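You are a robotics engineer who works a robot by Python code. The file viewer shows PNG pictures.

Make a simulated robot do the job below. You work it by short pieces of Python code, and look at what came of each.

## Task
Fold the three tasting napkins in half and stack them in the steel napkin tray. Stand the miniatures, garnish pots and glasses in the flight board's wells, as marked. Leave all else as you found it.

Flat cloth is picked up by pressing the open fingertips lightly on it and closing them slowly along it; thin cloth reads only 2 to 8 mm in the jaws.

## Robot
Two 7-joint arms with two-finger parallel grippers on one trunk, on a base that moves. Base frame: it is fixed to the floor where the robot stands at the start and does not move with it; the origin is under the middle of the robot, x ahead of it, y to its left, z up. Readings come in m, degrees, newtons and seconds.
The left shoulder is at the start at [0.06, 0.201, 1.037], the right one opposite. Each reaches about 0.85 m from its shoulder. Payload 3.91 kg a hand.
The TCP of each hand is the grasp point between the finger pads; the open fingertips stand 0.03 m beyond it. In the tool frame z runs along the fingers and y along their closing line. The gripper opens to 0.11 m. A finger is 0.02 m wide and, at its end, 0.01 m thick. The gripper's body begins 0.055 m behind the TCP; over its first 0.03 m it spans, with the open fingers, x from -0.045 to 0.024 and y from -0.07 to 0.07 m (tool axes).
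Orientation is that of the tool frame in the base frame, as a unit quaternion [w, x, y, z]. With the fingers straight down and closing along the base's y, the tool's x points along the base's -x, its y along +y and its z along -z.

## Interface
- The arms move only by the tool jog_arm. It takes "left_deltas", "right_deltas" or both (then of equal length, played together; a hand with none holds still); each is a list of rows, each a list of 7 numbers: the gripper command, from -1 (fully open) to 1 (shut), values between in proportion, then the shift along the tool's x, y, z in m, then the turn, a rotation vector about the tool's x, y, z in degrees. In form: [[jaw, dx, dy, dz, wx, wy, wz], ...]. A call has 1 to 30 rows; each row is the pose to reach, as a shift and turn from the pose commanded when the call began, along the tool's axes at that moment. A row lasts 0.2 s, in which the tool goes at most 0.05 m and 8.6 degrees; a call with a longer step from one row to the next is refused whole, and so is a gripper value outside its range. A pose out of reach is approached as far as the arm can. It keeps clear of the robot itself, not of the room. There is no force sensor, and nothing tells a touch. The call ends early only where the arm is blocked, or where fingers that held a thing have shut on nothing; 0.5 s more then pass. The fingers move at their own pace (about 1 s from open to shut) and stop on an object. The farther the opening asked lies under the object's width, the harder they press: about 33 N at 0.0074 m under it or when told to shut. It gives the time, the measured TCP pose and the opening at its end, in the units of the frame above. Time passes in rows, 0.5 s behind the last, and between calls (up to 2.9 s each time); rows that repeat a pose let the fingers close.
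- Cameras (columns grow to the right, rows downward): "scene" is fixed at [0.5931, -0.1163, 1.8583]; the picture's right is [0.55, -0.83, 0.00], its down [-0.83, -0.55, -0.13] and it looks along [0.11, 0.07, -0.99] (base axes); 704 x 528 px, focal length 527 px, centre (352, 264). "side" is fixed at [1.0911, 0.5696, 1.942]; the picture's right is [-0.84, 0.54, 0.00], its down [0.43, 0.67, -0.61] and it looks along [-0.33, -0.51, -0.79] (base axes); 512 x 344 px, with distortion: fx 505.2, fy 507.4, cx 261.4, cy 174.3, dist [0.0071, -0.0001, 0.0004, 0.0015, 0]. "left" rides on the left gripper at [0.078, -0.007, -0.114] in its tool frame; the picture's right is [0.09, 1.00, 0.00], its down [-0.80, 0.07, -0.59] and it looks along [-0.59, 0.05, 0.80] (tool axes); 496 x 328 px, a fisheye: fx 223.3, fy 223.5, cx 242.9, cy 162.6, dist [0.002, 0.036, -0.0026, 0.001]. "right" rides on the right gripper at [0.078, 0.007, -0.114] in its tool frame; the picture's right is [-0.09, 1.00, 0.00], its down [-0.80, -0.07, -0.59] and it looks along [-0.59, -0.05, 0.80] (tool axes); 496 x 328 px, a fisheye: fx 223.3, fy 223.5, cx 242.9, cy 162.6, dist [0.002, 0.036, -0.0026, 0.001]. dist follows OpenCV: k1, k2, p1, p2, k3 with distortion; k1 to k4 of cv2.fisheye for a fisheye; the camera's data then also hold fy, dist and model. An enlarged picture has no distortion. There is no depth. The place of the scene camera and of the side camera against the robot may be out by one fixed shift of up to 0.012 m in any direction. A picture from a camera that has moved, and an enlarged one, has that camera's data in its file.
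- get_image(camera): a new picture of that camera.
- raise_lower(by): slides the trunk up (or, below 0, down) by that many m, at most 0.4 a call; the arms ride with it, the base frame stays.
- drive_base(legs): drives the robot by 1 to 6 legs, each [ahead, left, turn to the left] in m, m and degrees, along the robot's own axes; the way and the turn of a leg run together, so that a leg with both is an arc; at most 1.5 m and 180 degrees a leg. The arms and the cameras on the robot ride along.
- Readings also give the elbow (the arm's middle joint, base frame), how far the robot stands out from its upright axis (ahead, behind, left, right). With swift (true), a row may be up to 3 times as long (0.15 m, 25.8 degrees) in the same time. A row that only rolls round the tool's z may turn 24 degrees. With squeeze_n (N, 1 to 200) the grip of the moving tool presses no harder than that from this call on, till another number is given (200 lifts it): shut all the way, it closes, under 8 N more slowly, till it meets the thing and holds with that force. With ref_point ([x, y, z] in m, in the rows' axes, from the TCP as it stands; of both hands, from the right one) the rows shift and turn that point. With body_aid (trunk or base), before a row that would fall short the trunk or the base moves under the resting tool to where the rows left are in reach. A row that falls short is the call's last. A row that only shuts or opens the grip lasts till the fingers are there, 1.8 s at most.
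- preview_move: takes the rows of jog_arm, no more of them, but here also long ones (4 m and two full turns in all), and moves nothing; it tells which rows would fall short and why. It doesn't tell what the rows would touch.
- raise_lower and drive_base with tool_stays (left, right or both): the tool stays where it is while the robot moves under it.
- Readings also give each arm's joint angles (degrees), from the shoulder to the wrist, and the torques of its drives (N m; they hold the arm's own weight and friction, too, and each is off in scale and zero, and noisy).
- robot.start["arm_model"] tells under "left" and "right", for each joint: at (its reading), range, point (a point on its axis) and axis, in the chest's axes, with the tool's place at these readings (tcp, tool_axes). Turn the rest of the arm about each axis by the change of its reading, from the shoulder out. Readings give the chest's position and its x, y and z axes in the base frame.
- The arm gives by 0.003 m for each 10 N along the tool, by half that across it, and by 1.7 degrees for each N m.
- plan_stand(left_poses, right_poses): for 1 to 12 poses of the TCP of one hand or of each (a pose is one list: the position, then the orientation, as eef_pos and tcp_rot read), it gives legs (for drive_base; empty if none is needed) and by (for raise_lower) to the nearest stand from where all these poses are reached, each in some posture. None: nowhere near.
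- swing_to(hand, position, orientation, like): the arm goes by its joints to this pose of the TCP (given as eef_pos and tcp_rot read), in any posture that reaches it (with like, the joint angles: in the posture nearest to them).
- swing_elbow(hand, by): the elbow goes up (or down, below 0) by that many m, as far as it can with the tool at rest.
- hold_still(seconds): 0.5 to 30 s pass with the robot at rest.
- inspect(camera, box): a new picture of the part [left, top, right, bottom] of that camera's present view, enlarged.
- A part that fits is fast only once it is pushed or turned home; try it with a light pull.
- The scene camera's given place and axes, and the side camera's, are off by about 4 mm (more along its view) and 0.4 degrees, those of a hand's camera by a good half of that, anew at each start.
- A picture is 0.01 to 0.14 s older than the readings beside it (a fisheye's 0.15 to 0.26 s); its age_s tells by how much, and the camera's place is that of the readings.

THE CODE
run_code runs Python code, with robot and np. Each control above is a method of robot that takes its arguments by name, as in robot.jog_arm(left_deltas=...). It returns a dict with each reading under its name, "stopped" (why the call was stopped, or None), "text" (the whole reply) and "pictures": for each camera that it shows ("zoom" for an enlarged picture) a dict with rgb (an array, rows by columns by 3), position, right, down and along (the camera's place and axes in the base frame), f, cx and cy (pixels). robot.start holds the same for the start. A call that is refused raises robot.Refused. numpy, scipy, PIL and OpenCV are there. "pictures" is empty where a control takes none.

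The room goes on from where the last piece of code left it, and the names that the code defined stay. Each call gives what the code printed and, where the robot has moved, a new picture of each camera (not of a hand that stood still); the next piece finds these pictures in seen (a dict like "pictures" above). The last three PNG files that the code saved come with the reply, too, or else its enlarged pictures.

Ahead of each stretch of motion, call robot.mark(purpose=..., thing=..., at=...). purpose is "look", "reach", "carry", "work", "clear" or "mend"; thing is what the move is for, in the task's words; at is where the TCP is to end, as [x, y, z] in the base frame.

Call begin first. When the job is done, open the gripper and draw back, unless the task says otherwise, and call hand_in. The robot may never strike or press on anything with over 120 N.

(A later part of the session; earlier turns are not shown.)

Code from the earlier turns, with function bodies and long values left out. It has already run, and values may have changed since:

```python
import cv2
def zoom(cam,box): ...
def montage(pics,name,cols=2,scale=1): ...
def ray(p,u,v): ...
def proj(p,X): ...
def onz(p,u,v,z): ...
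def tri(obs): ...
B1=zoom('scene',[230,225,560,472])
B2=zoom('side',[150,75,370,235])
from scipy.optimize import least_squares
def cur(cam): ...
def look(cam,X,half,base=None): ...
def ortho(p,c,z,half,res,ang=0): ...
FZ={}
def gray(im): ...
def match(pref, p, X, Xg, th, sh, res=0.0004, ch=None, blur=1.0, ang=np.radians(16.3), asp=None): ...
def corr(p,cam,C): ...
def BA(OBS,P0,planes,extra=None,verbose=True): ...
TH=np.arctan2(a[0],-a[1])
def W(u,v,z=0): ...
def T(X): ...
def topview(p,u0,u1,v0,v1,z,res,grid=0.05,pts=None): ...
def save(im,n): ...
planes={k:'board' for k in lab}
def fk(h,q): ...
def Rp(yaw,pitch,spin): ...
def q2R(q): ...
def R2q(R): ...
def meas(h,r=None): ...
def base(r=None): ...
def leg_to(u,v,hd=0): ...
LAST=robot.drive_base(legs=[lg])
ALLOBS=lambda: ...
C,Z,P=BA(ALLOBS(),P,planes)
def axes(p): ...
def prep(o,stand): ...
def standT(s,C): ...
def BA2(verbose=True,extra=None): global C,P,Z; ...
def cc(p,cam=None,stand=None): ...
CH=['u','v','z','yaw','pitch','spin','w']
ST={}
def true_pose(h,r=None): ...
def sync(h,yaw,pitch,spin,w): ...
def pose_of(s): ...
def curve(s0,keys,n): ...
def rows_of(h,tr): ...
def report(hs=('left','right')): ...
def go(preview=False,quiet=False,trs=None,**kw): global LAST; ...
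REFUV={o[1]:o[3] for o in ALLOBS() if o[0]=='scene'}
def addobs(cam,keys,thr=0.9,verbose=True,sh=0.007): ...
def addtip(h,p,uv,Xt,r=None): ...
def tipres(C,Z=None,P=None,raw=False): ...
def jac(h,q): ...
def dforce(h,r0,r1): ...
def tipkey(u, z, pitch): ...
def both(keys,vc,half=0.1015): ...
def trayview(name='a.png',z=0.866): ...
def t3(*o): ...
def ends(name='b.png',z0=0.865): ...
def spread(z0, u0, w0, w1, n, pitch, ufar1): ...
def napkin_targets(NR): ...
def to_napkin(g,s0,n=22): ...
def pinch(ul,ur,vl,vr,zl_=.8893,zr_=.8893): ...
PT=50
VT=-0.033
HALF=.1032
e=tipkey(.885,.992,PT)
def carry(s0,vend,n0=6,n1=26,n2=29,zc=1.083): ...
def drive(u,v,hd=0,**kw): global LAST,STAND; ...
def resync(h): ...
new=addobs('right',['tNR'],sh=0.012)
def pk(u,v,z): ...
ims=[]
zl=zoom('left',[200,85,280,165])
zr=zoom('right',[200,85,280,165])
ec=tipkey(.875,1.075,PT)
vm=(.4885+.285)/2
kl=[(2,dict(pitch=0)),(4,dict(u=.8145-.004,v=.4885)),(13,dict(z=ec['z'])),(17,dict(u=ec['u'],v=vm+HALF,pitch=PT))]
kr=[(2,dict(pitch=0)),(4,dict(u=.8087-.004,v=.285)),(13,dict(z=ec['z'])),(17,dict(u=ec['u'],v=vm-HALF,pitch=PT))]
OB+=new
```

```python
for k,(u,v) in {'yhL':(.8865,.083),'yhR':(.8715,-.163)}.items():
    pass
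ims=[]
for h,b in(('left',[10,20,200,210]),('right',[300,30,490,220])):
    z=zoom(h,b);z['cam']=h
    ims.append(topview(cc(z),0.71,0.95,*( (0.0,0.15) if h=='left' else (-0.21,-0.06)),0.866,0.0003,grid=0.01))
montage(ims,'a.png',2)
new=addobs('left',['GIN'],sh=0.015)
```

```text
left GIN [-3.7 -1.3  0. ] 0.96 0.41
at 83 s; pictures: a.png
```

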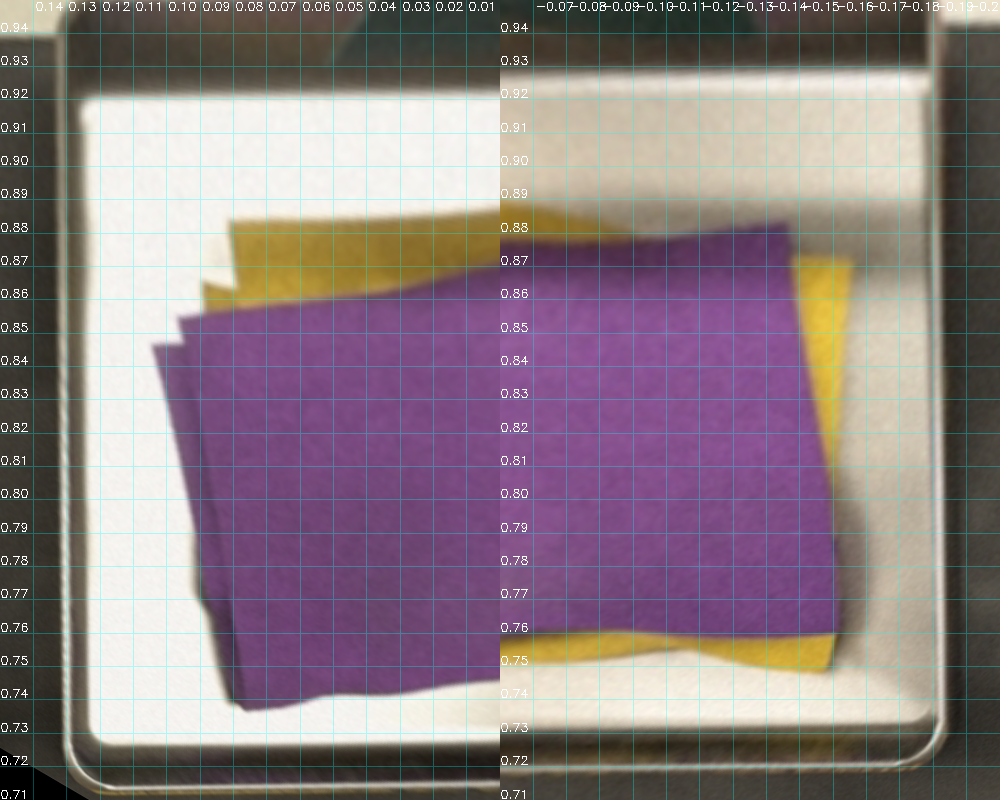

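```python
OB+=new
VT=-0.034
k0=tipkey(.888,.995,PT)
keys=[(6,{**k0,'v':VT}),(8,tipkey(.878,.976,PT)),(11,tipkey(.851,.950,PT)),(14,tipkey(.821,.923,PT)),(18,tipkey(.794,.901,PT))]
e2=keys[-1][1]
tr=go(preview=True,**both(keys,VT,HALF))
robot.mark(purpose='work',thing='teal tasting napkin',at=list(W(e2['u'],VT+HALF,e2['z'])))
_=go(**both(keys,VT,HALF))
zl=zoom('left',[170,50,320,170]);zr=zoom('right',[170,50,320,170]);montage([zl,zr],'a.png',2,1.4)
trayview('b.png',0.870)
save(cv2.resize(zoom('side',[215,235,365,344])['rgb'],None,fx=2.4,fy=2.4),'c.png')
```

```text
left rows 18 max step 0.0185 0.3
right rows 18 max step 0.0185 0.24
every row is in reach
left TCP [0.7712 0.069  0.9204] err mm [ 0.1 -0.2  0.1] rot err [-0.01  0.2  -0.19] open 0.002 q [33.0, 50.5, 27.3, 107.4, -154.2, 32.2, 26.1] tau [-3.28, -17.5, 3.52, -2.87, -0.57, 0.93, -0.04]
right TCP [ 0.7706 -0.1363  0.9203] err mm [-0.4  0.9  0. ] rot err [ 0.01  0.09 -0.08] open 0.002 q [-67.4, 88.0, -57.3, 90.2, -47.7, -6.5, 16.8] tau [-3.07, -16.55, -7.02, -2.47, -0.16, 0.76, -0.14]
stopped None clock 87.5 chest z 1.1268
at 87 s; pictures: scene, right, left, side, a.png, b.png, c.png
```

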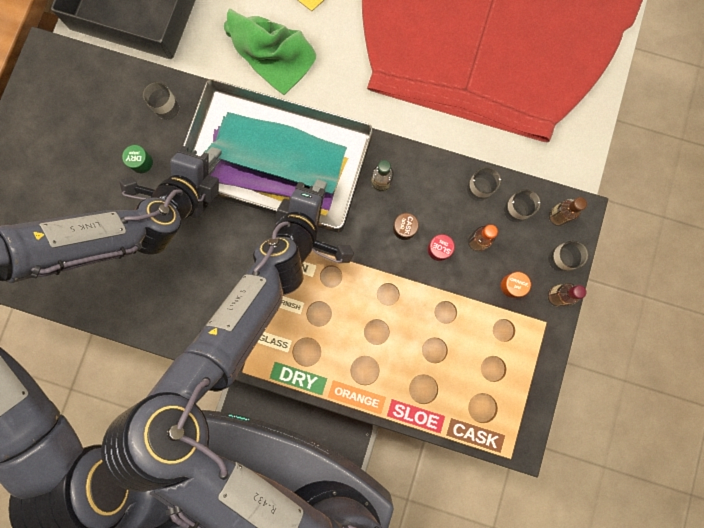

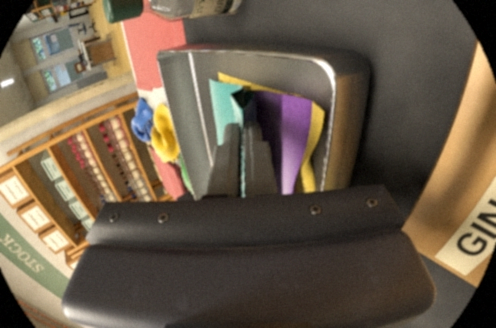

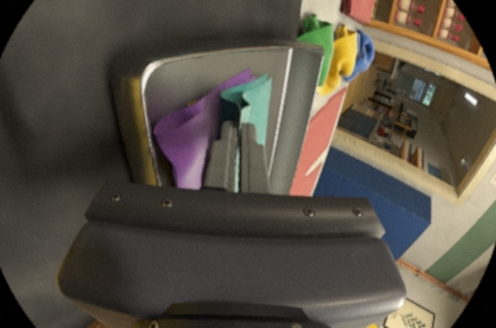

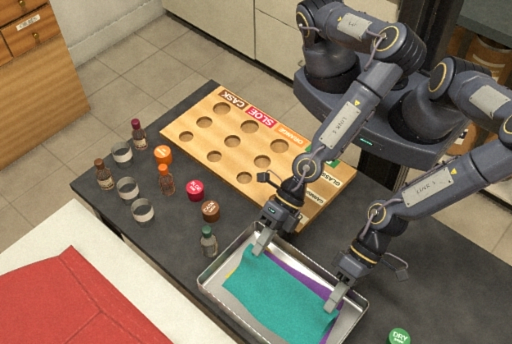

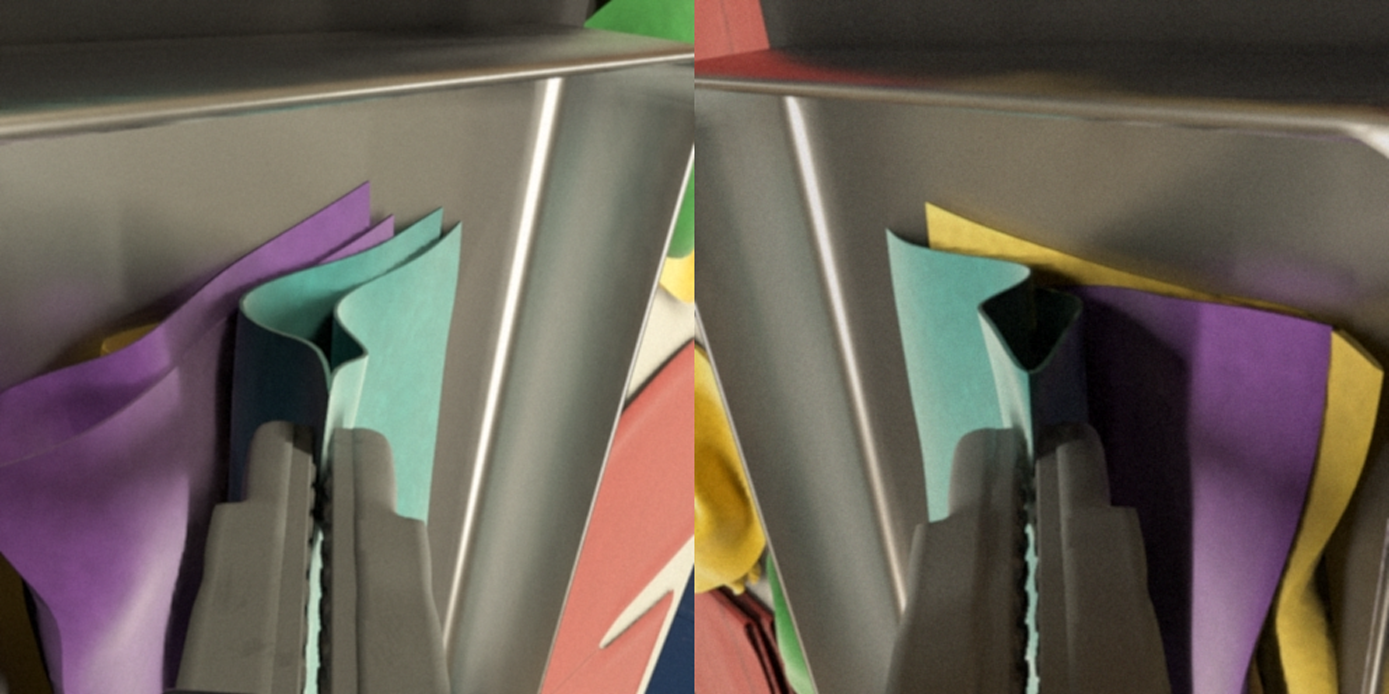

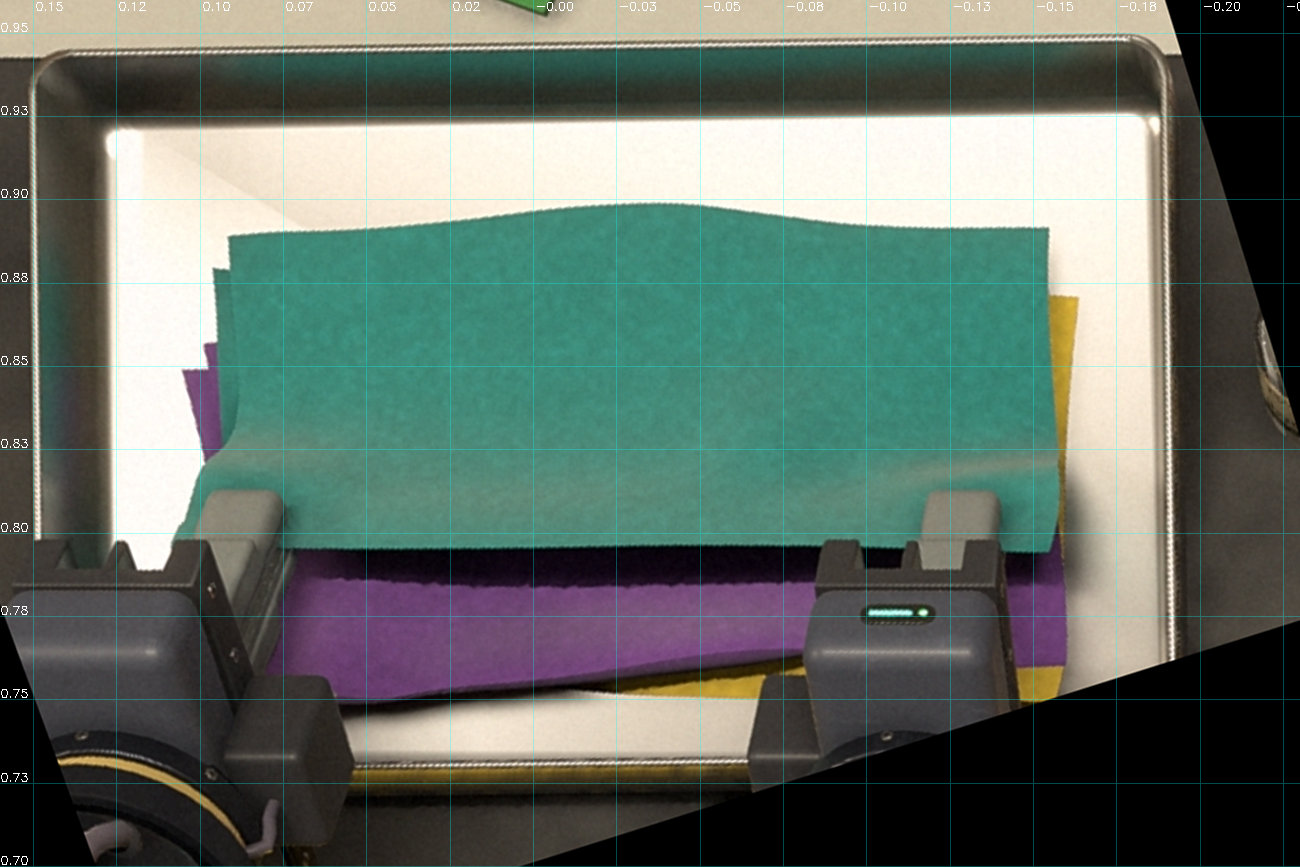

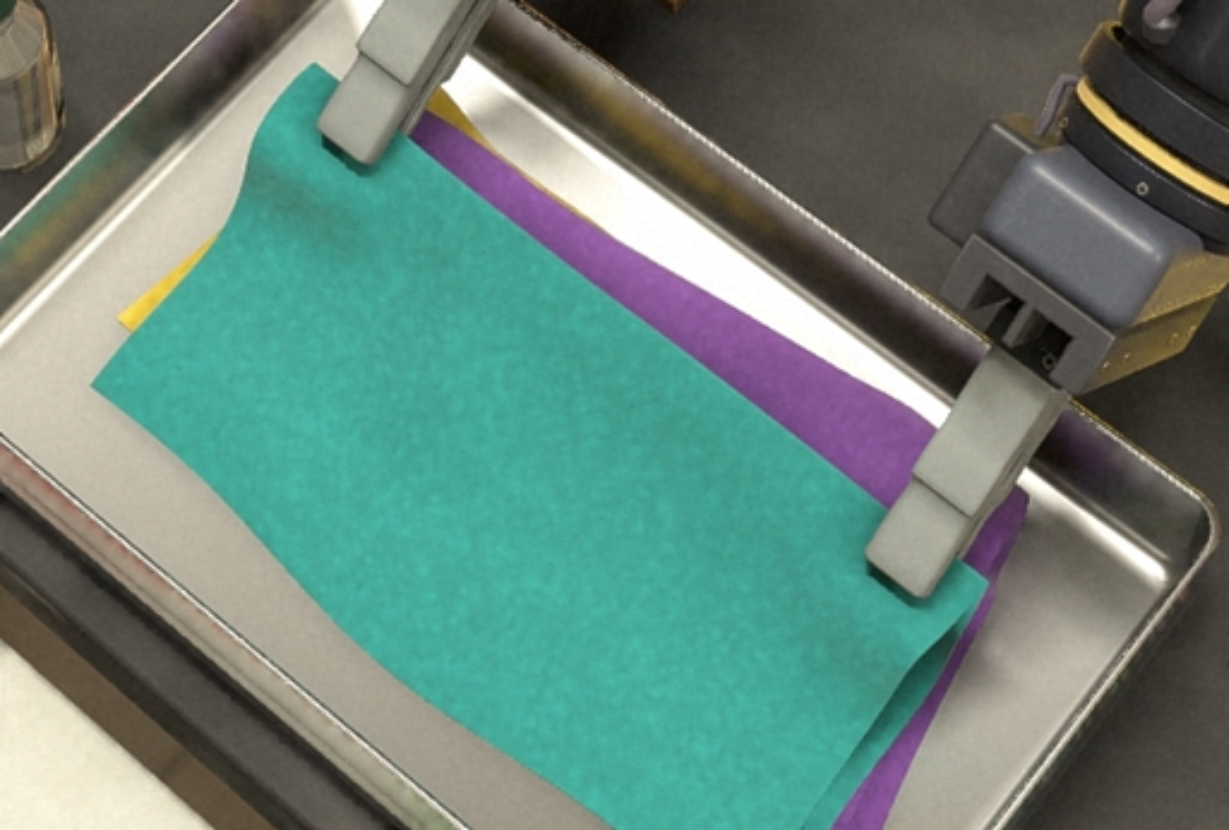

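```python
e3=tipkey(.762,.938,PT)
robot.mark(purpose='clear',thing='teal tasting napkin',at=list(W(e3['u'],VT+HALF,e3['z'])))
s0=ST['left']
keys=[(1,dict(w=.014)),(2,dict(u=s0['u'],z=s0['z'],w=.014)),(7,{**e3,'w':.014})]
_=go(**both(keys,VT,HALF))
zl=zoom('left',[170,50,320,170]);zr=zoom('right',[170,50,320,170]);zl['cam']='left';zr['cam']='right';montage([zl,zr],'a.png',2,1.4)
trayview('b.png',0.870)
zd=zoom('side',[215,235,365,344]);zd['cam']='side';save(cv2.resize(zd['rgb'],None,fx=2.4,fy=2.4),'c.png')
print(T(np.array(LAST['left_elbow'])),T(np.array(LAST['right_elbow'])))
```

```text
left TCP [0.7388 0.07   0.9571] err mm [-0.3  0.8 -0.2] rot err [-0.01  0.2  -0.19] open 0.014 q [34.3, 42.1, 28.9, 115.2, -151.6, 31.9, 26.9] tau [-4.03, -16.4, 4.24, -2.34, -0.69, 0.32, -0.03]
right TCP [ 0.7397 -0.1371  0.957 ] err mm [ 0.7  0.1 -0.3] rot err [-0.05  0.17 -0.11] open 0.014 q [-72.4, 81.2, -56.8, 97.4, -49.1, -5.1, 15.3] tau [-3.72, -15.33, -6.26, -3.81, -0.14, 0.25, -0.11]
stopped None clock 89.8 chest z 1.1268
[0.4268 0.2161 1.319 ] [ 0.3397 -0.1105  1.285 ]
at 90 s; pictures: scene, right, left, side, a.png, b.png, c.png
```

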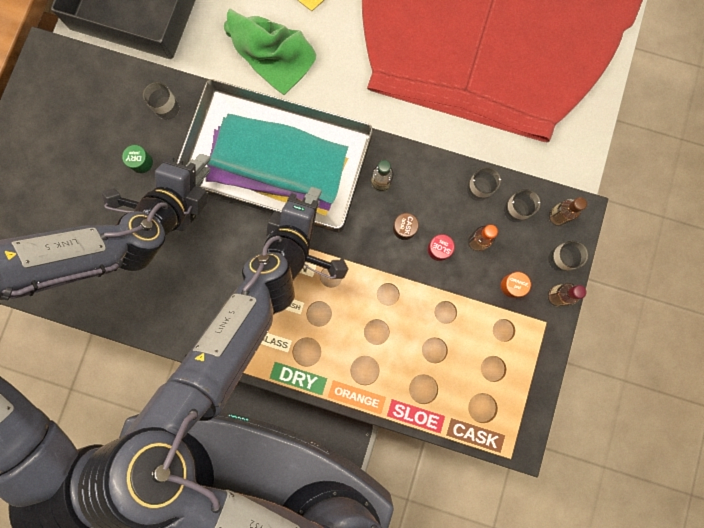

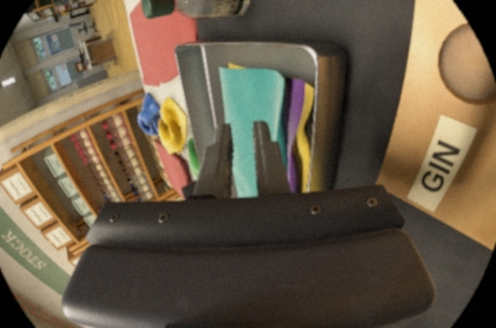

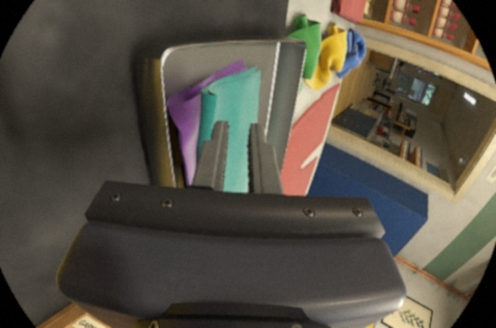

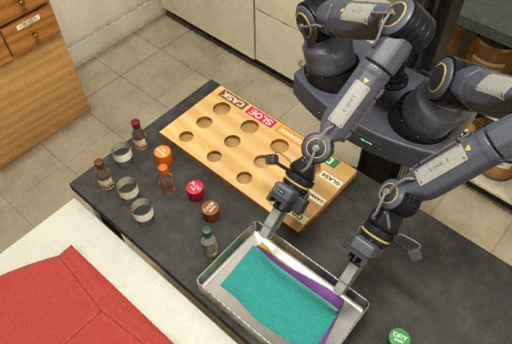

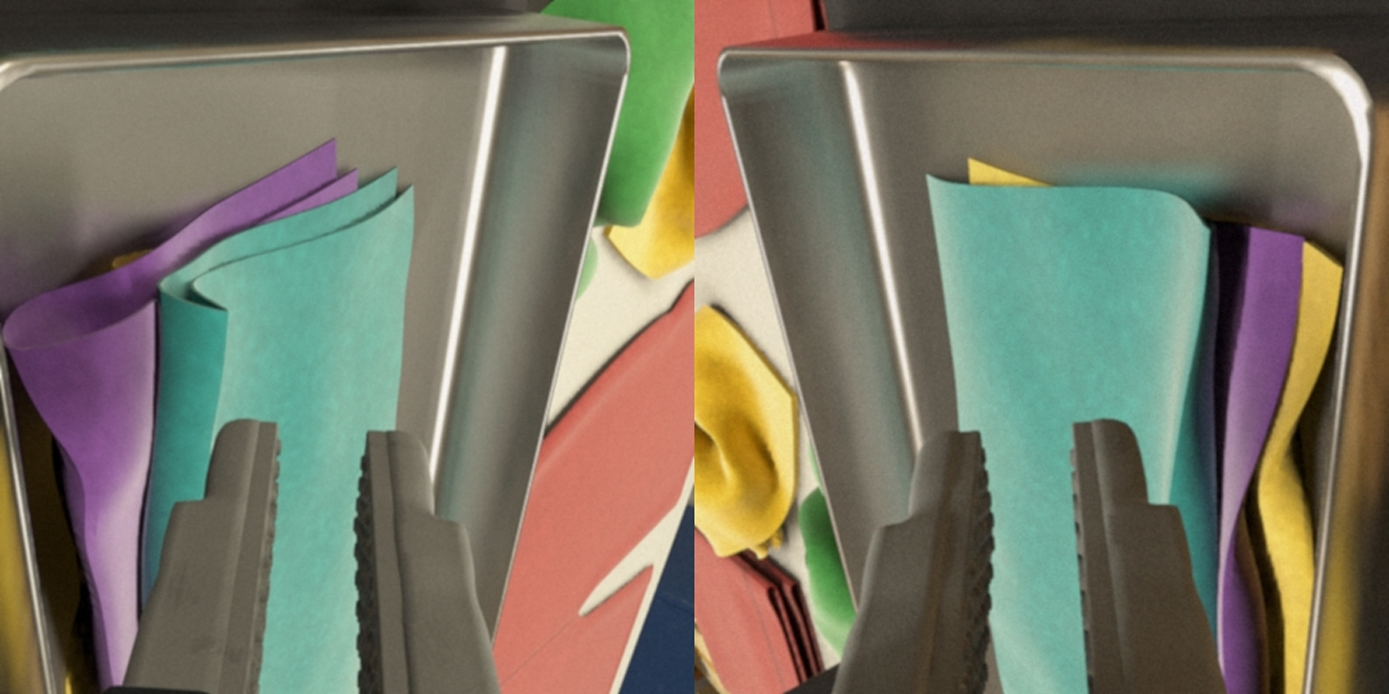

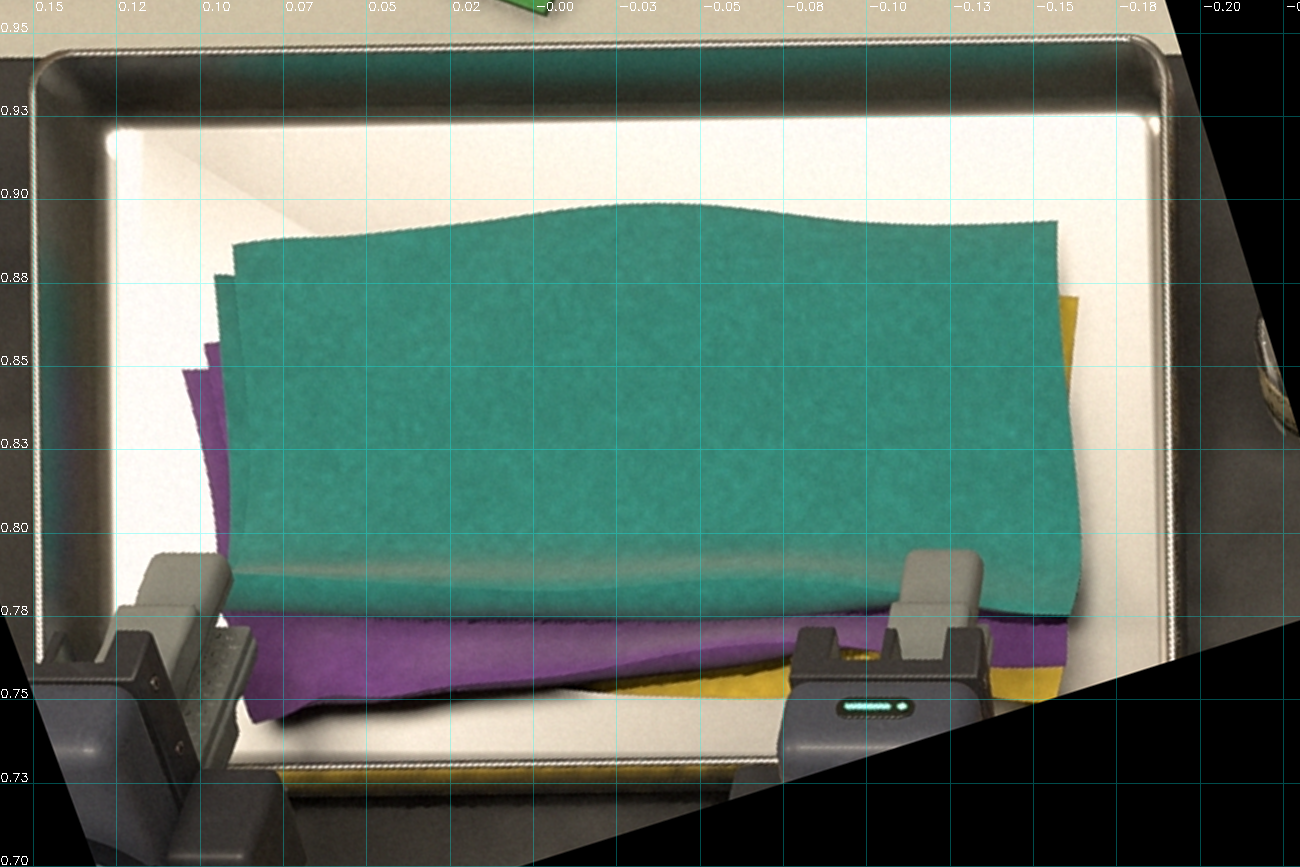

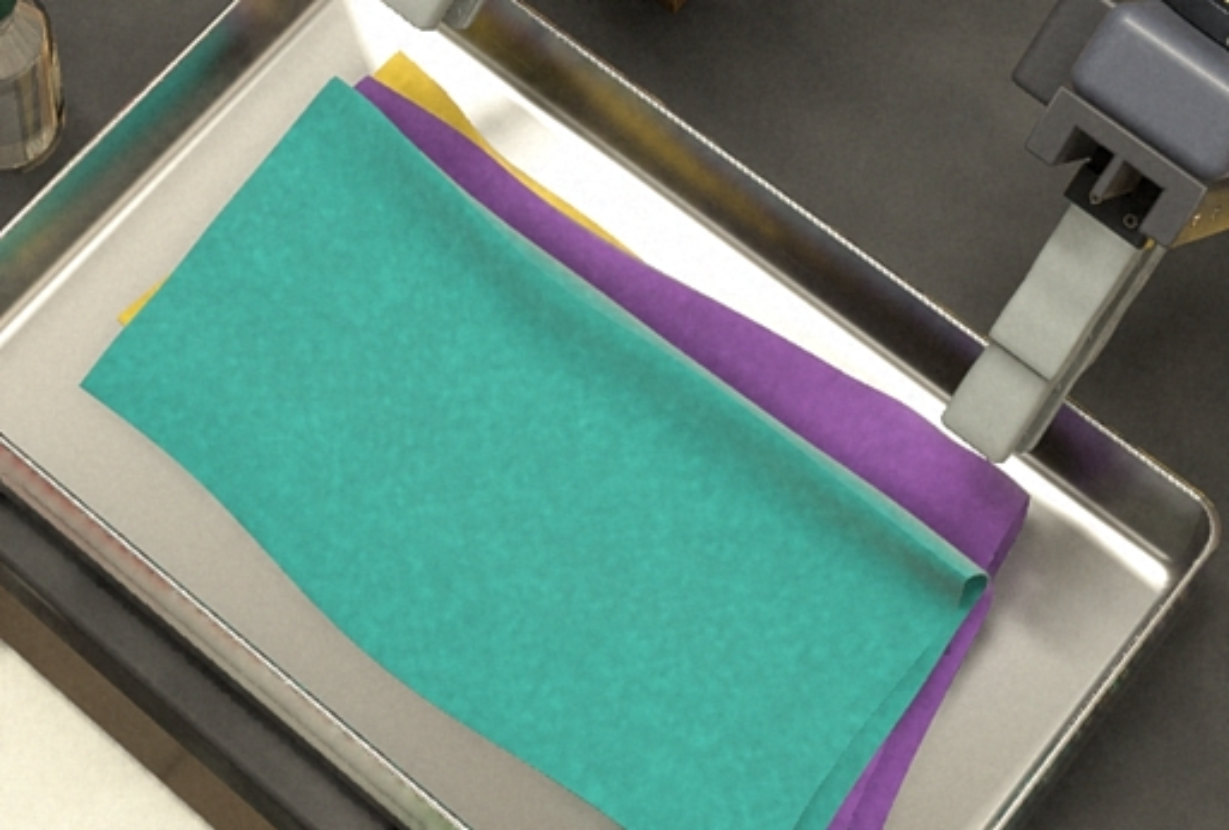

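```python
print('teal L crease',t3((zl,226/1.4,309/1.4),(zd,962/2.4,590/2.4)))
print('teal L base',t3((zl,160/1.4,289/1.4),(zd,987/2.4,580/2.4)))
print('teal R crease',t3((zr,(1209-694.4)/1.4,226/1.4),(zd,335/2.4,77/2.4)))
print('purple L crease',t3((zl,4/1.4,330/1.4),(zd,1028/2.4,500/2.4)))
print('teal hem L',t3((zl,413/1.4,186/1.4),(zs_:={**zoom('scene',[185,90,302,178]),'cam':'scene'},0,0))[0]*0)
from scipy.ndimage import map_coordinates
def fit_circle(p,X,r0,sign=None,dr=0.004,n=72,chan=None,show=None,arc=None):
    im=p['rgb'].astype(np.float32);im=cv2.GaussianBlur(im,(0,0),1.0)
    c=np.array(X[:2],float);r=r0
    for it in range(3):
        an=np.linspace(0,2*np.pi,n,endpoint=False);rs=r+np.linspace(-dr,dr,81)/(1+it*.7)
        pts=[];ws=[]
        for a in an:
            if arc is not None and not arc(a-TH): continue
            d=np.array([np.cos(a),np.sin(a)]);Q=np.c_[c+rs[:,None]*d,np.full(len(rs),X[2])]
            uv=proj(p,Q)-.5
            v=np.stack([map_coordinates(im[...,k],[uv[:,1],uv[:,0]],order=1,mode='nearest') for k in range(3)],1)
            g=np.gradient(v,axis=0)
            g=np.linalg.norm(g,axis=1) if sign is None else sign*g.sum(1)
            j=g[2:-2].argmax()+2;pts.append(c+rs[j]*d);ws.append(g[j])
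        pts=np.array(pts)
        s=least_squares(lambda x:(np.linalg.norm(pts-x[:2],axis=1)-x[2])*1e3,[*c,r],loss='cauchy',f_scale=0.2,x_scale=1e-3)
        c,r=s.x[:2],s.x[2]
    if show is not None:
        o=ortho(p,[*c],X[2],r+0.012,(2*r+0.024)/220,TH).copy();cv2.circle(o,(110*16-8,110*16-8),int(r/((2*r+0.024)/220)*16),(0,255,0),1,cv2.LINE_AA,4);show.append(o[:220,:220])
    return np.array([*c,X[2]]),r,float(np.median(np.abs(s.fun)))
B1['cam']='scene';B2['cam']='side'
WELL={};sh=[]
for i,(row,u,r0) in enumerate([('b',.6405,.0205),('p',.5685,.0232),('g',.4965,.026)]):
    for j,col in enumerate(['DRY','ORA','SLO','CAS']):
        X,r,e_=fit_circle(cc(B1),W(u,-.2015-.1105*j,Z['board']),r0,sign=1,show=sh)
        X2,r2,e2_=fit_circle(cc(B2),X,r,sign=1)
        WELL[row+col]=X;print(row+col,T(X),round(r,4),round(e_,2),'side',np.round(T(X2-X)*1e3,1),round(r2,4))
montage(sh,'a.png',4)
```

```text
teal L crease (array([0.7823, 0.0835, 0.8905]), [0.0014, 0.0014])
teal L base (array([0.7717, 0.0865, 0.8815]), [0.0006, 0.0006])
teal R crease (array([ 0.7724, -0.164 ,  0.8808]), [0.0011, 0.0011])
purple L crease (array([0.7401, 0.0806, 0.8714]), [0.0005, 0.0005])
teal hem L [0. 0. 0.]
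bDRY [ 0.6398 -0.2031  0.8858] 0.0208 0.14 side [1. 1. 0.] 0.0206
bORA [ 0.6399 -0.3131  0.8858] 0.0208 0.17 side [1.  1.1 0. ] 0.0205
bSLO [ 0.6402 -0.4231  0.8858] 0.0207 0.17 side [0.8 1.2 0. ] 0.0205
bCAS [ 0.6405 -0.5332  0.8858] 0.0207 0.13 side [0.7 1.2 0. ] 0.0204
pDRY [ 0.5677 -0.2033  0.8858] 0.0233 0.15 side [1. 1. 0.] 0.0231
pORA [ 0.568  -0.3134  0.8858] 0.0233 0.16 side [0.8 0.9 0. ] 0.023
pSLO [ 0.5683 -0.4233  0.8858] 0.0233 0.11 side [0.9 1.1 0. ] 0.0229
pCAS [ 0.5685 -0.5334  0.8858] 0.0232 0.2 side [0.8 1.1 0. ] 0.023
gDRY [ 0.4957 -0.2033  0.8858] 0.0262 0.16 side [1.1 0.9 0. ] 0.0257
gORA [ 0.4959 -0.3133  0.8858] 0.0262 0.15 side [0.9 0.6 0. ] 0.0259
gSLO [ 0.4962 -0.4235  0.8858] 0.0262 0.14 side [0.7 0.9 0. ] 0.026
gCAS [ 0.4965 -0.5337  0.8858] 0.0262 0.15 side [0.7 1.1 0. ] 0.026
at 90 s; pictures: a.png
```

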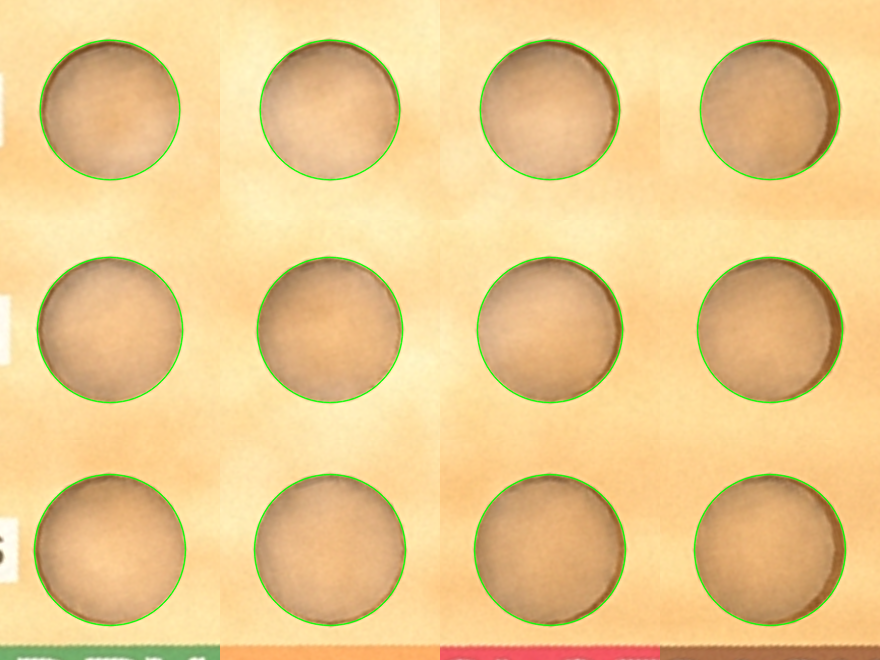

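```python
IT0={'bDRY':(.845,-.238,.960),'bORA':(.790,-.447,.960),'bSLO':(.735,-.620,.960),'bCAS':(.884,-.583,.960),
'pDRY':(.744,.216,.9),'pCAS':(.772,-.307,.9),'pSLO':(.753,-.382,.9),'pORA':(.727,-.532,.9),
'g1':(.889,-.422,.921),'g2':(.871,-.501,.921),'g3':(.804,-.607,.921),'g4':(.863,.209,.921)}
bs=cur('scene');bd=cur('side');IZ={};tl=[];tl2=[]
for k,q in IT0.items():
    X=W(*q);IZ['scene',k]=look('scene',X,58,bs)
    o=ortho(cc(IZ['scene',k]),X,X[2],0.04,0.00025,TH).copy();cv2.drawMarker(o,(160,160),(0,255,0),0,9,1);tl.append(o)
    if k!='g4':
        IZ['side',k]=look('side',X,43,bd);o=ortho(cc(IZ['side',k]),X,X[2],0.04,0.00025,TH).copy();cv2.drawMarker(o,(160,160),(0,255,0),0,9,1)
    tl2.append(o)
montage(tl,'a.png',4);montage(tl2,'b.png',4)
```

```text
at 90 s; pictures: a.png, b.png
```

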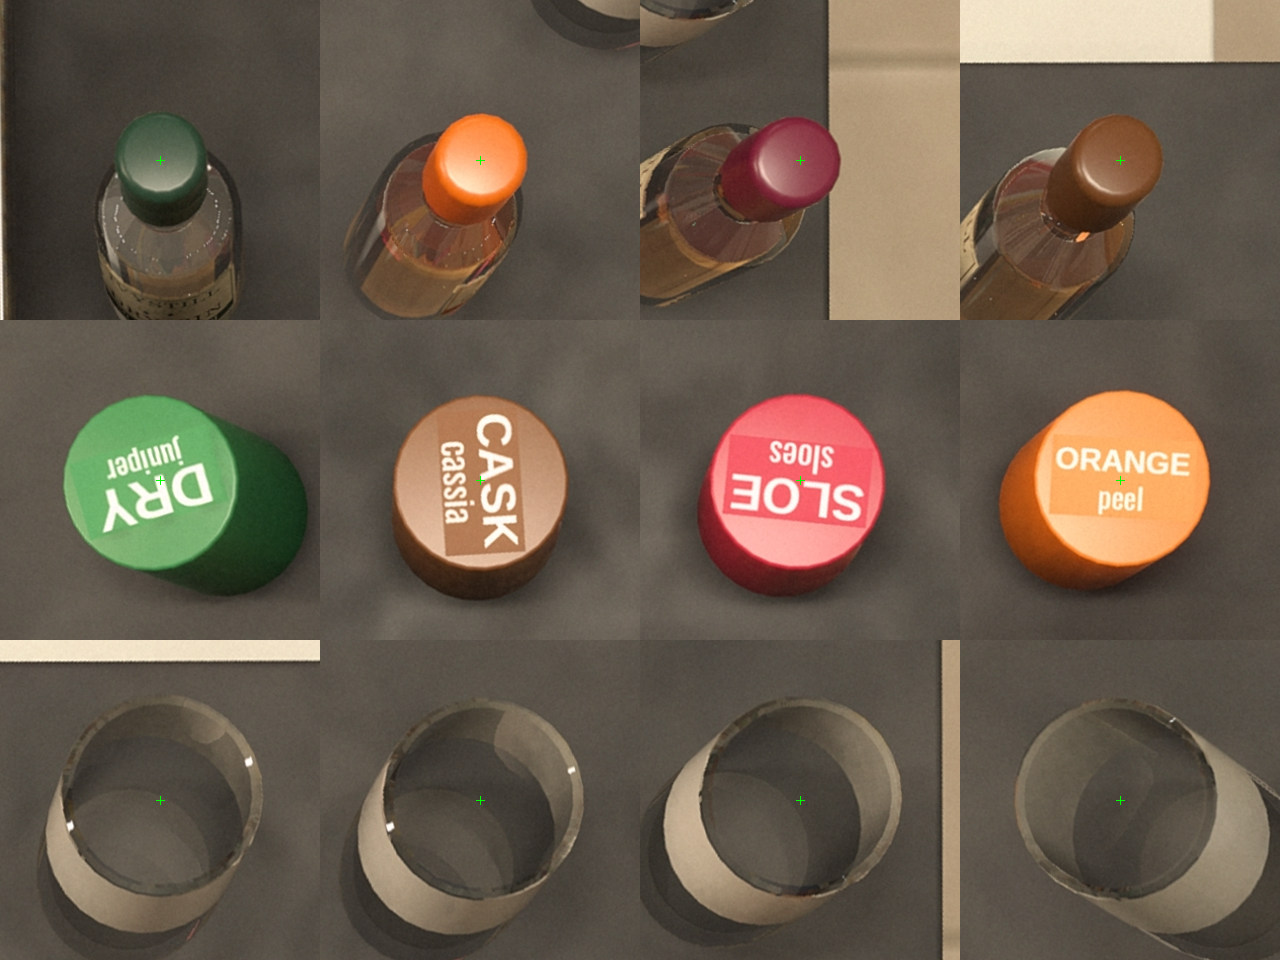

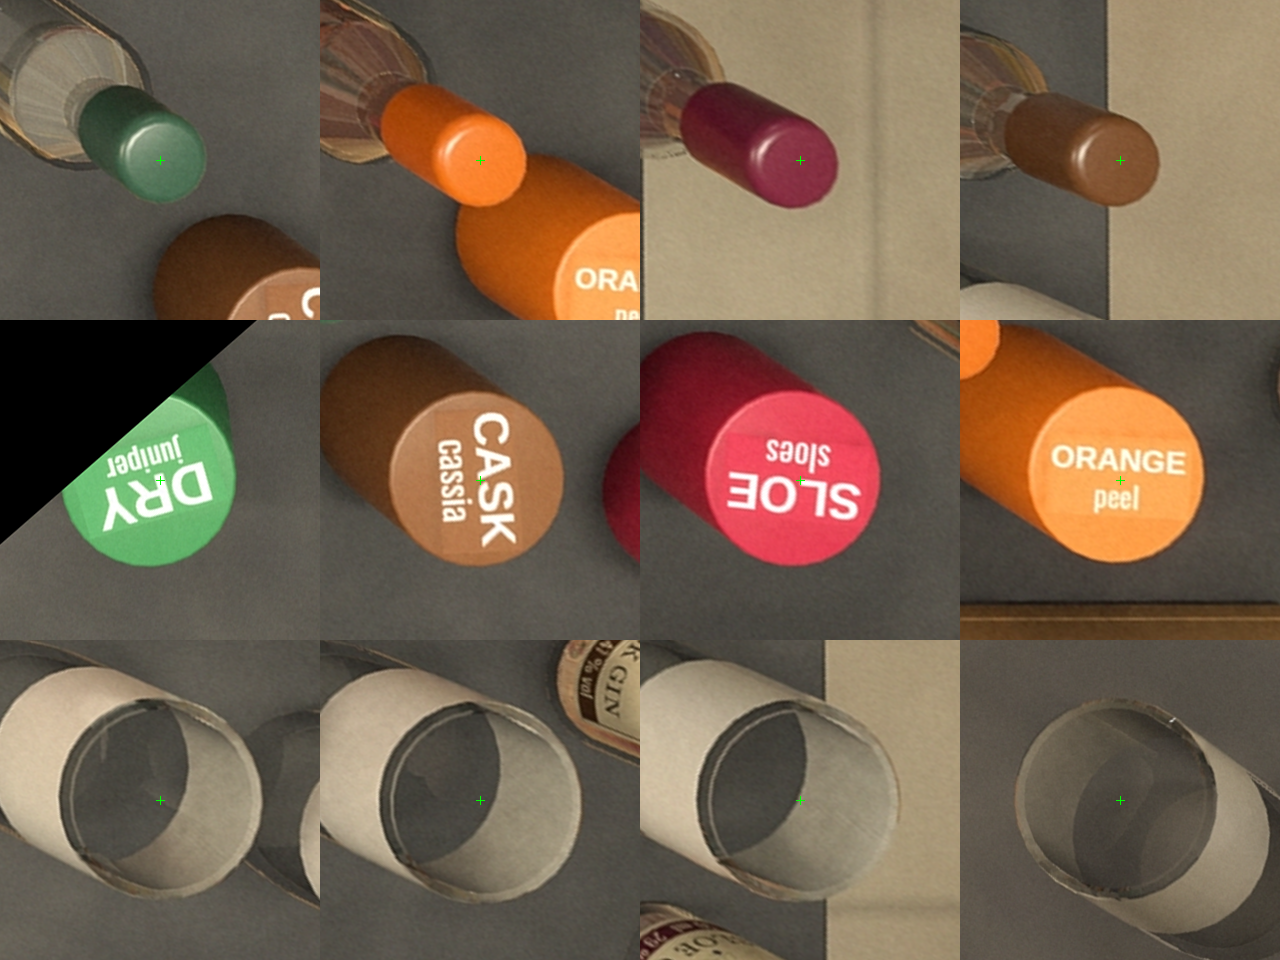

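```python
for k,X in list(WELL.items()):
    n='w'+k;P[n]=X;planes[n]='board';r0={'b':.0207,'p':.0232,'g':.0261}[k[0]]
    for cam,Bz in(('scene',B1),('side',B2)):
        Y,r,e_=fit_circle(cc(Bz),X,r0,sign=1)
        OB.append(prep((cam,n,Bz,proj(cc(Bz),Y)[0],0.0005),0))
for k in('pDRY','pCAS','pSLO','pORA'):
    X=W(*IT0[k]);zs=IZ['scene',k]
    X,r,e_=fit_circle(cc(zs),X,.0217,sign=-1,dr=.003);P[k]=X;planes[k]='pot';FZ['scene',k]=zs;REFUV[k]=proj(cc(zs),X)[0]
    OB.append(prep(('scene',k,zs,REFUV[k],0.0003),0));print(k,T(X),r,e_)
    if k!='pDRY':
        Y,s_=match(cc(zs),cc(IZ['side',k]),X,X,0.014,0.005,res=0.0002);print(T(Y-X)*1e3,s_)
        OB.append(prep(('side',k,IZ['side',k],proj(cc(IZ['side',k]),Y)[0],0.0003),0))
Z['pot']=0.9
s=BA2(extra=tipres)
# depth of wells from the side picture: bottom edge arc
p=cc(B2);X=P['wgSLO']
tl=[]
for d in(0.012,0.014,0.016,0.018):
    im=cv2.resize(p['rgb'],None,fx=6,fy=6,interpolation=cv2.INTER_CUBIC)
    an=np.linspace(0,2*np.pi,24)
    for q in proj(p,X+np.c_[.026*np.cos(an),.026*np.sin(an),np.full(24,-d)]): cv2.circle(im,(int(q[0]*6),int(q[1]*6)),2,(0,0,255),-1)
    q=(proj(p,X)[0]*6).astype(int);tl.append(im[q[1]-140:q[1]+160,q[0]-160:q[0]+160])
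montage(tl,'a.png',4)
```

```text
pDRY [0.7434 0.2185 0.9   ] 0.021555990177559922 0.0668382508225221
pCAS [ 0.7714 -0.3072  0.9   ] 0.021264525096298184 0.087673721915843
[0.3953 0.6611 0.    ] 0.88555604
pSLO [ 0.7526 -0.3814  0.9   ] 0.02133816796745661 0.06532902127099824
[0.354 0.818 0.   ] 0.87191
pORA [ 0.7274 -0.5326  0.9   ] 0.02179408382170145 0.06122390383488108
[0.3762 1.069  0.    ] 0.89049643
cost 28.3 obs 100
scene [ 1.103  -2.041   4.6987] [0.4177 0.015  0.1717]
side [ 1.6352 -1.2016 -0.724 ] [ 0.1103 -0.2898  0.0584]
left [ 3.5787  0.2695 -6.3434] [ 0.1013 -0.0307 -0.0444]
right [-0.0711 -2.4135  2.4499] [ 0.2171  0.1866 -0.0951]
shift [ 4.1744  3.1308 -1.6446] {'board': (np.float64(0.8856), np.float64(0.0014)), 'cloth': (np.float64(0.8622), np.float64(0.0014)), 'pot': (np.float64(0.9003), np.float64(0.0015))}
stand 1 [-1.4789  0.7314] -0.11188578542598082 [0.7891 1.0571]
stand 2 [-1.1292 -0.8022] -0.03500478655786262 [1.5744 2.3558]
stand 3 [1.8787 0.6727] 0.021988650398009537 [1.764  2.4324]
at 90 s; pictures: a.png
```

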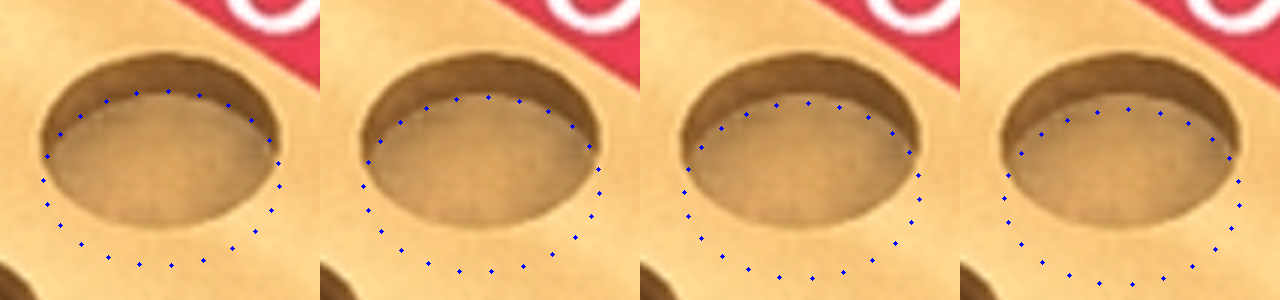

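```python
def fit_arc(p,X,r,half=80,dr=0.003,sign=None,toward=False,free=False,n=41):
    im=cv2.GaussianBlur(p['rgb'].astype(np.float32),(0,0),1.0);c=np.array(X[:2],float)
    d0=c-np.array(p['position'])[:2];a0=np.arctan2(d0[1],d0[0])+(np.pi if toward else 0)
    for it in range(3):
        rs=r+np.linspace(-dr,dr,81)/(1+it*.7);pts=[]
        for a in a0+np.radians(np.linspace(-half,half,n)):
            d=np.array([np.cos(a),np.sin(a)]);uv=proj(p,np.c_[c+rs[:,None]*d,np.full(len(rs),X[2])])-.5
            v=np.stack([map_coordinates(im[...,k],[uv[:,1],uv[:,0]],order=1,mode='nearest') for k in range(3)],1)
            g=np.gradient(v,axis=0);g=np.linalg.norm(g,axis=1) if sign is None else sign*g.sum(1)
            pts.append(c+rs[g[2:-2].argmax()+2]*d)
        pts=np.array(pts)
        s=least_squares(lambda x:np.r_[(np.linalg.norm(pts-x[:2],axis=1)-x[2])*1e3,(x[2]-r)*(1e1 if free else 1e5)],[*c,r],loss='cauchy',f_scale=0.2,x_scale=1e-3);c=s.x[:2]
        if free: r=s.x[2]
    return np.array([*c,X[2]]),r,float(np.median(np.abs(s.fun)))
ITEM={}
for k in IT0:
    if k[0]=='p': ITEM[k]=T(P[k]);continue
    X=W(*IT0[k]);r={'b':.0113,'g':.0252}[k[0]];X[2]={'b':.958,'g':.921}[k[0]]
    A,ra,ea=fit_arc(cc(IZ['scene',k]),X,r,88,free=False);_,rf,_=fit_arc(cc(IZ['scene',k]),X,r,88,free=True)
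    msg=''
    if k!='g4':
        Bq,rb,eb=fit_arc(cc(IZ['side',k]),X,r,88)
        Y,e_=tri([(cc(IZ['scene',k]),*proj(cc(IZ['scene',k]),A)[0]),(cc(IZ['side',k]),*proj(cc(IZ['side',k]),Bq)[0])]);msg=(T(Y),e_,round(eb,2))
    ITEM[k]=T(A);print(k,T(A),round(rf,4),round(ea,2),msg)
for k in WELL: WELL[k]=T(P['w'+k])
print(WELL)
```

```text
bDRY [ 0.8462 -0.2383  0.958 ] 0.0096 0.21 (array([ 0.8453, -0.2386,  0.9612]), [0.0002, 0.0002], 0.16)
bORA [ 0.7907 -0.4477  0.958 ] 0.0115 0.07 (array([ 0.7897, -0.4469,  0.9619]), [0.0, 0.0], 0.11)
bSLO [ 0.7348 -0.6195  0.958 ] 0.0113 0.06 (array([ 0.734 , -0.618 ,  0.9617]), [0.0001, 0.0001], 0.17)
bCAS [ 0.8848 -0.583   0.958 ] 0.0113 0.06 (array([ 0.8833, -0.5817,  0.9617]), [0.0, 0.0], 0.11)
g1 [ 0.8876 -0.4224  0.921 ] 0.0238 0.42 (array([ 0.8883, -0.4231,  0.9204]), [0.0007, 0.0007], 0.17)
g2 [ 0.8711 -0.5017  0.921 ] 0.0237 0.08 (array([ 0.8704, -0.5012,  0.9228]), [0.0, 0.0], 0.23)
g3 [ 0.8046 -0.6071  0.921 ] 0.0252 0.06 (array([ 0.8039, -0.6062,  0.923 ]), [0.0002, 0.0002], 0.18)
g4 [0.8629 0.2099 0.921 ] 0.0252 0.09 
{'bDRY': array([ 0.6401, -0.2028,  0.8856]), 'bORA': array([ 0.6402, -0.3128,  0.8856]), 'bSLO': array([ 0.6403, -0.4229,  0.8856]), 'bCAS': array([ 0.6406, -0.533 ,  0.8856]), 'pDRY': array([ 0.568 , -0.2029,  0.8856]), 'pORA': array([ 0.5682, -0.3131,  0.8856]), 'pSLO': array([ 0.5684, -0.423 ,  0.8856]), 'pCAS': array([ 0.5685, -0.5332,  0.8856]), 'gDRY': array([ 0.496 , -0.203 ,  0.8856]), 'gORA': array([ 0.4962, -0.3131,  0.8856]), 'gSLO': array([ 0.4963, -0.4232,  0.8856]), 'gCAS': array([ 0.4966, -0.5334,  0.8856])}
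at 90 s; pictures: none, as the robot has not moved
```

```python
ZTAB=0.8603;ZW=0.8728;ZBD=0.8856
POS={'bDRY':[.8453,-.2386],'bORA':[.7897,-.4469],'bSLO':[.734,-.618],'bCAS':[.8833,-.5817],'g1':[.8885,-.4222],'g2':[.8704,-.5012],'g3':[.8039,-.6062],'g4':[.862,.209]}
for k in('pDRY','pCAS','pSLO','pORA'): POS[k]=list(T(P[k])[:2])
for k in POS: POS[k]=np.array(POS[k]+[ZTAB])
SHAPE={'b':[(.019,0,.074),(.0115,.074,.102)],'p':[(.0217,0,.04)],'g':[(.0252,0,.063)]}
def sd_cyl(Q,c,r,z0,z1):
    a=np.hypot(Q[:,0]-c[0],Q[:,1]-c[1])-r;b=np.maximum(c[2]+z0-Q[:,2],Q[:,2]-c[2]-z1)
    return np.minimum(np.maximum(a,b),0)+np.hypot(np.maximum(a,0),np.maximum(b,0))
def sd_box(Q,lo,hi):
    d=np.maximum(np.array(lo)-Q,Q-np.array(hi));return np.minimum(d.max(1),0)+np.linalg.norm(np.maximum(d,0),axis=1)
def boxpts(x0,x1,y0,y1,z0,z1,st=0.008):
    f=lambda a,b:np.linspace(a,b,max(2,int(np.ceil(abs(b-a)/st))+1))
    return np.array(np.meshgrid(f(x0,x1),f(y0,y1),f(z0,z1))).reshape(3,-1).T
BODY=np.vstack([boxpts(-.045,.024,-.07,.07,-.11,-.055,.012),boxpts(.065,.11,-.025,.025,-.15,-.105,.012),boxpts(-.045,.045,-.05,.05,-.25,-.11,.02)])
def hand_pts(s):
    w=s['w']/2;F=[]
    for g in(-1,1): F+=[boxpts(-.01,.01,g*w,g*(w+.0115),.01,.03),boxpts(-.01,.01,g*w,g*(w+.016),-.02,.01),boxpts(-.01,.01,g*w,g*(w+.021),-.055,-.02)]
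    p,R=pose_of(s);return T(np.vstack(F)@R.T+p),T(BODY@R.T+p)
HELD={}
def item_base(h,s):
    k,off=HELD[h];p,R=pose_of(s);return T(p+R@off)
def clearance(h,tr,target=None):
    res={};seq=[ST[h]]+tr
    for i in range(len(tr)):
        for f in(.33,.67,1):
            s={c:seq[i][c]*(1-f)+seq[i+1][c]*f for c in CH};F,Bd=hand_pts(s);parts={'fing':F,'body':Bd}
            if h in HELD:
                b=item_base(h,s);an=np.linspace(0,2*np.pi,24,endpoint=False);r,_,z1=SHAPE[HELD[h][0][0]][0]
                parts['item']=np.vstack([b+np.c_[r*np.cos(an),r*np.sin(an),np.full(24,z)] for z in(0,z1/2,z1)])
            for pn,Q in parts.items():
                D={'tray':sd_box(Q,[.72,-.197,.8],[.937,.135,.906]).min(),'board':sd_box(Q,[.42,-.61,.8],[.68,-.103,ZBD]).min()}
                for k,c in POS.items():
                    if any(k==v[0] for v in HELD.values()): continue
                    D[k]=min(sd_cyl(Q,c,*sh_).min() for sh_ in SHAPE[k[0]])
                for k,d in D.items():
                    if d<res.get((pn,k),(1,))[0]: res[pn,k]=(round(float(d),4),i+1)
    print(h,'clear:',sorted([(v[0],k,v[1]) for k,v in res.items() if v[0]<0.025])[:7])
def grasp_state(k,yaw,pitch,hg,d,w,xy=None,z0=None):
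    c=POS[k];xy=c[:2] if xy is None else xy;z0=c[2] if z0 is None else z0
    t=T(W(xy[0],xy[1],z0+hg)-d*Rp(yaw,pitch,0)[:,2])
    return dict(u=t[0],v=t[1],z=t[2],yaw=yaw,pitch=pitch,spin=0,w=w)
GB=dict(hg=.047,d=.015)
gL=grasp_state('bDRY',-45,15,w=.058,**GB);gR=grasp_state('bCAS',-15,17,w=.062,**GB);print(gL,gR)
def above(g,dz): return {**g,'z':g['z']+dz}
sl,sr=ST['left'],ST['right']
kl=[(7,dict(z=1.03)),(19,{c:gL[c] for c in('u','v','yaw','pitch','spin','w')}),(17,dict(z=1.02)),(23,dict(z=gL['z']+.04))];kl.sort(key=lambda x:x[0])
kr=[(6,dict(z=1.035)),(19,{c:gR[c] for c in('u','v','yaw','pitch','spin','w')}),(17,dict(z=1.025)),(23,dict(z=gR['z']+.04))];kr.sort(key=lambda x:x[0])
tr=go(preview=True,left=kl,right=kr)
for h in tr: clearance(h,tr[h])
```

```text
{'u': np.float64(0.8425548094716168), 'v': np.float64(-0.23585480947161674), 'z': np.float64(0.9217888873943361), 'yaw': -45, 'pitch': 15, 'spin': 0, 'w': 0.058} {'u': np.float64(0.879063859292982), 'v': np.float64(-0.58056492951853), 'z': np.float64(0.9216445713394456), 'yaw': -15, 'pitch': 17, 'spin': 0, 'w': 0.062}
left rows 23 max step 0.0254 5.37
right rows 23 max step 0.0367 8.52
every row is in reach
left clear: [(0.01, ('fing', 'bDRY'), 23), (0.0188, ('fing', 'tray'), 1)]
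right clear: [(0.012, ('fing', 'bCAS'), 23), (0.0186, ('fing', 'g2'), 23), (0.0194, ('fing', 'tray'), 1)]
at 90 s; pictures: scene, side
```

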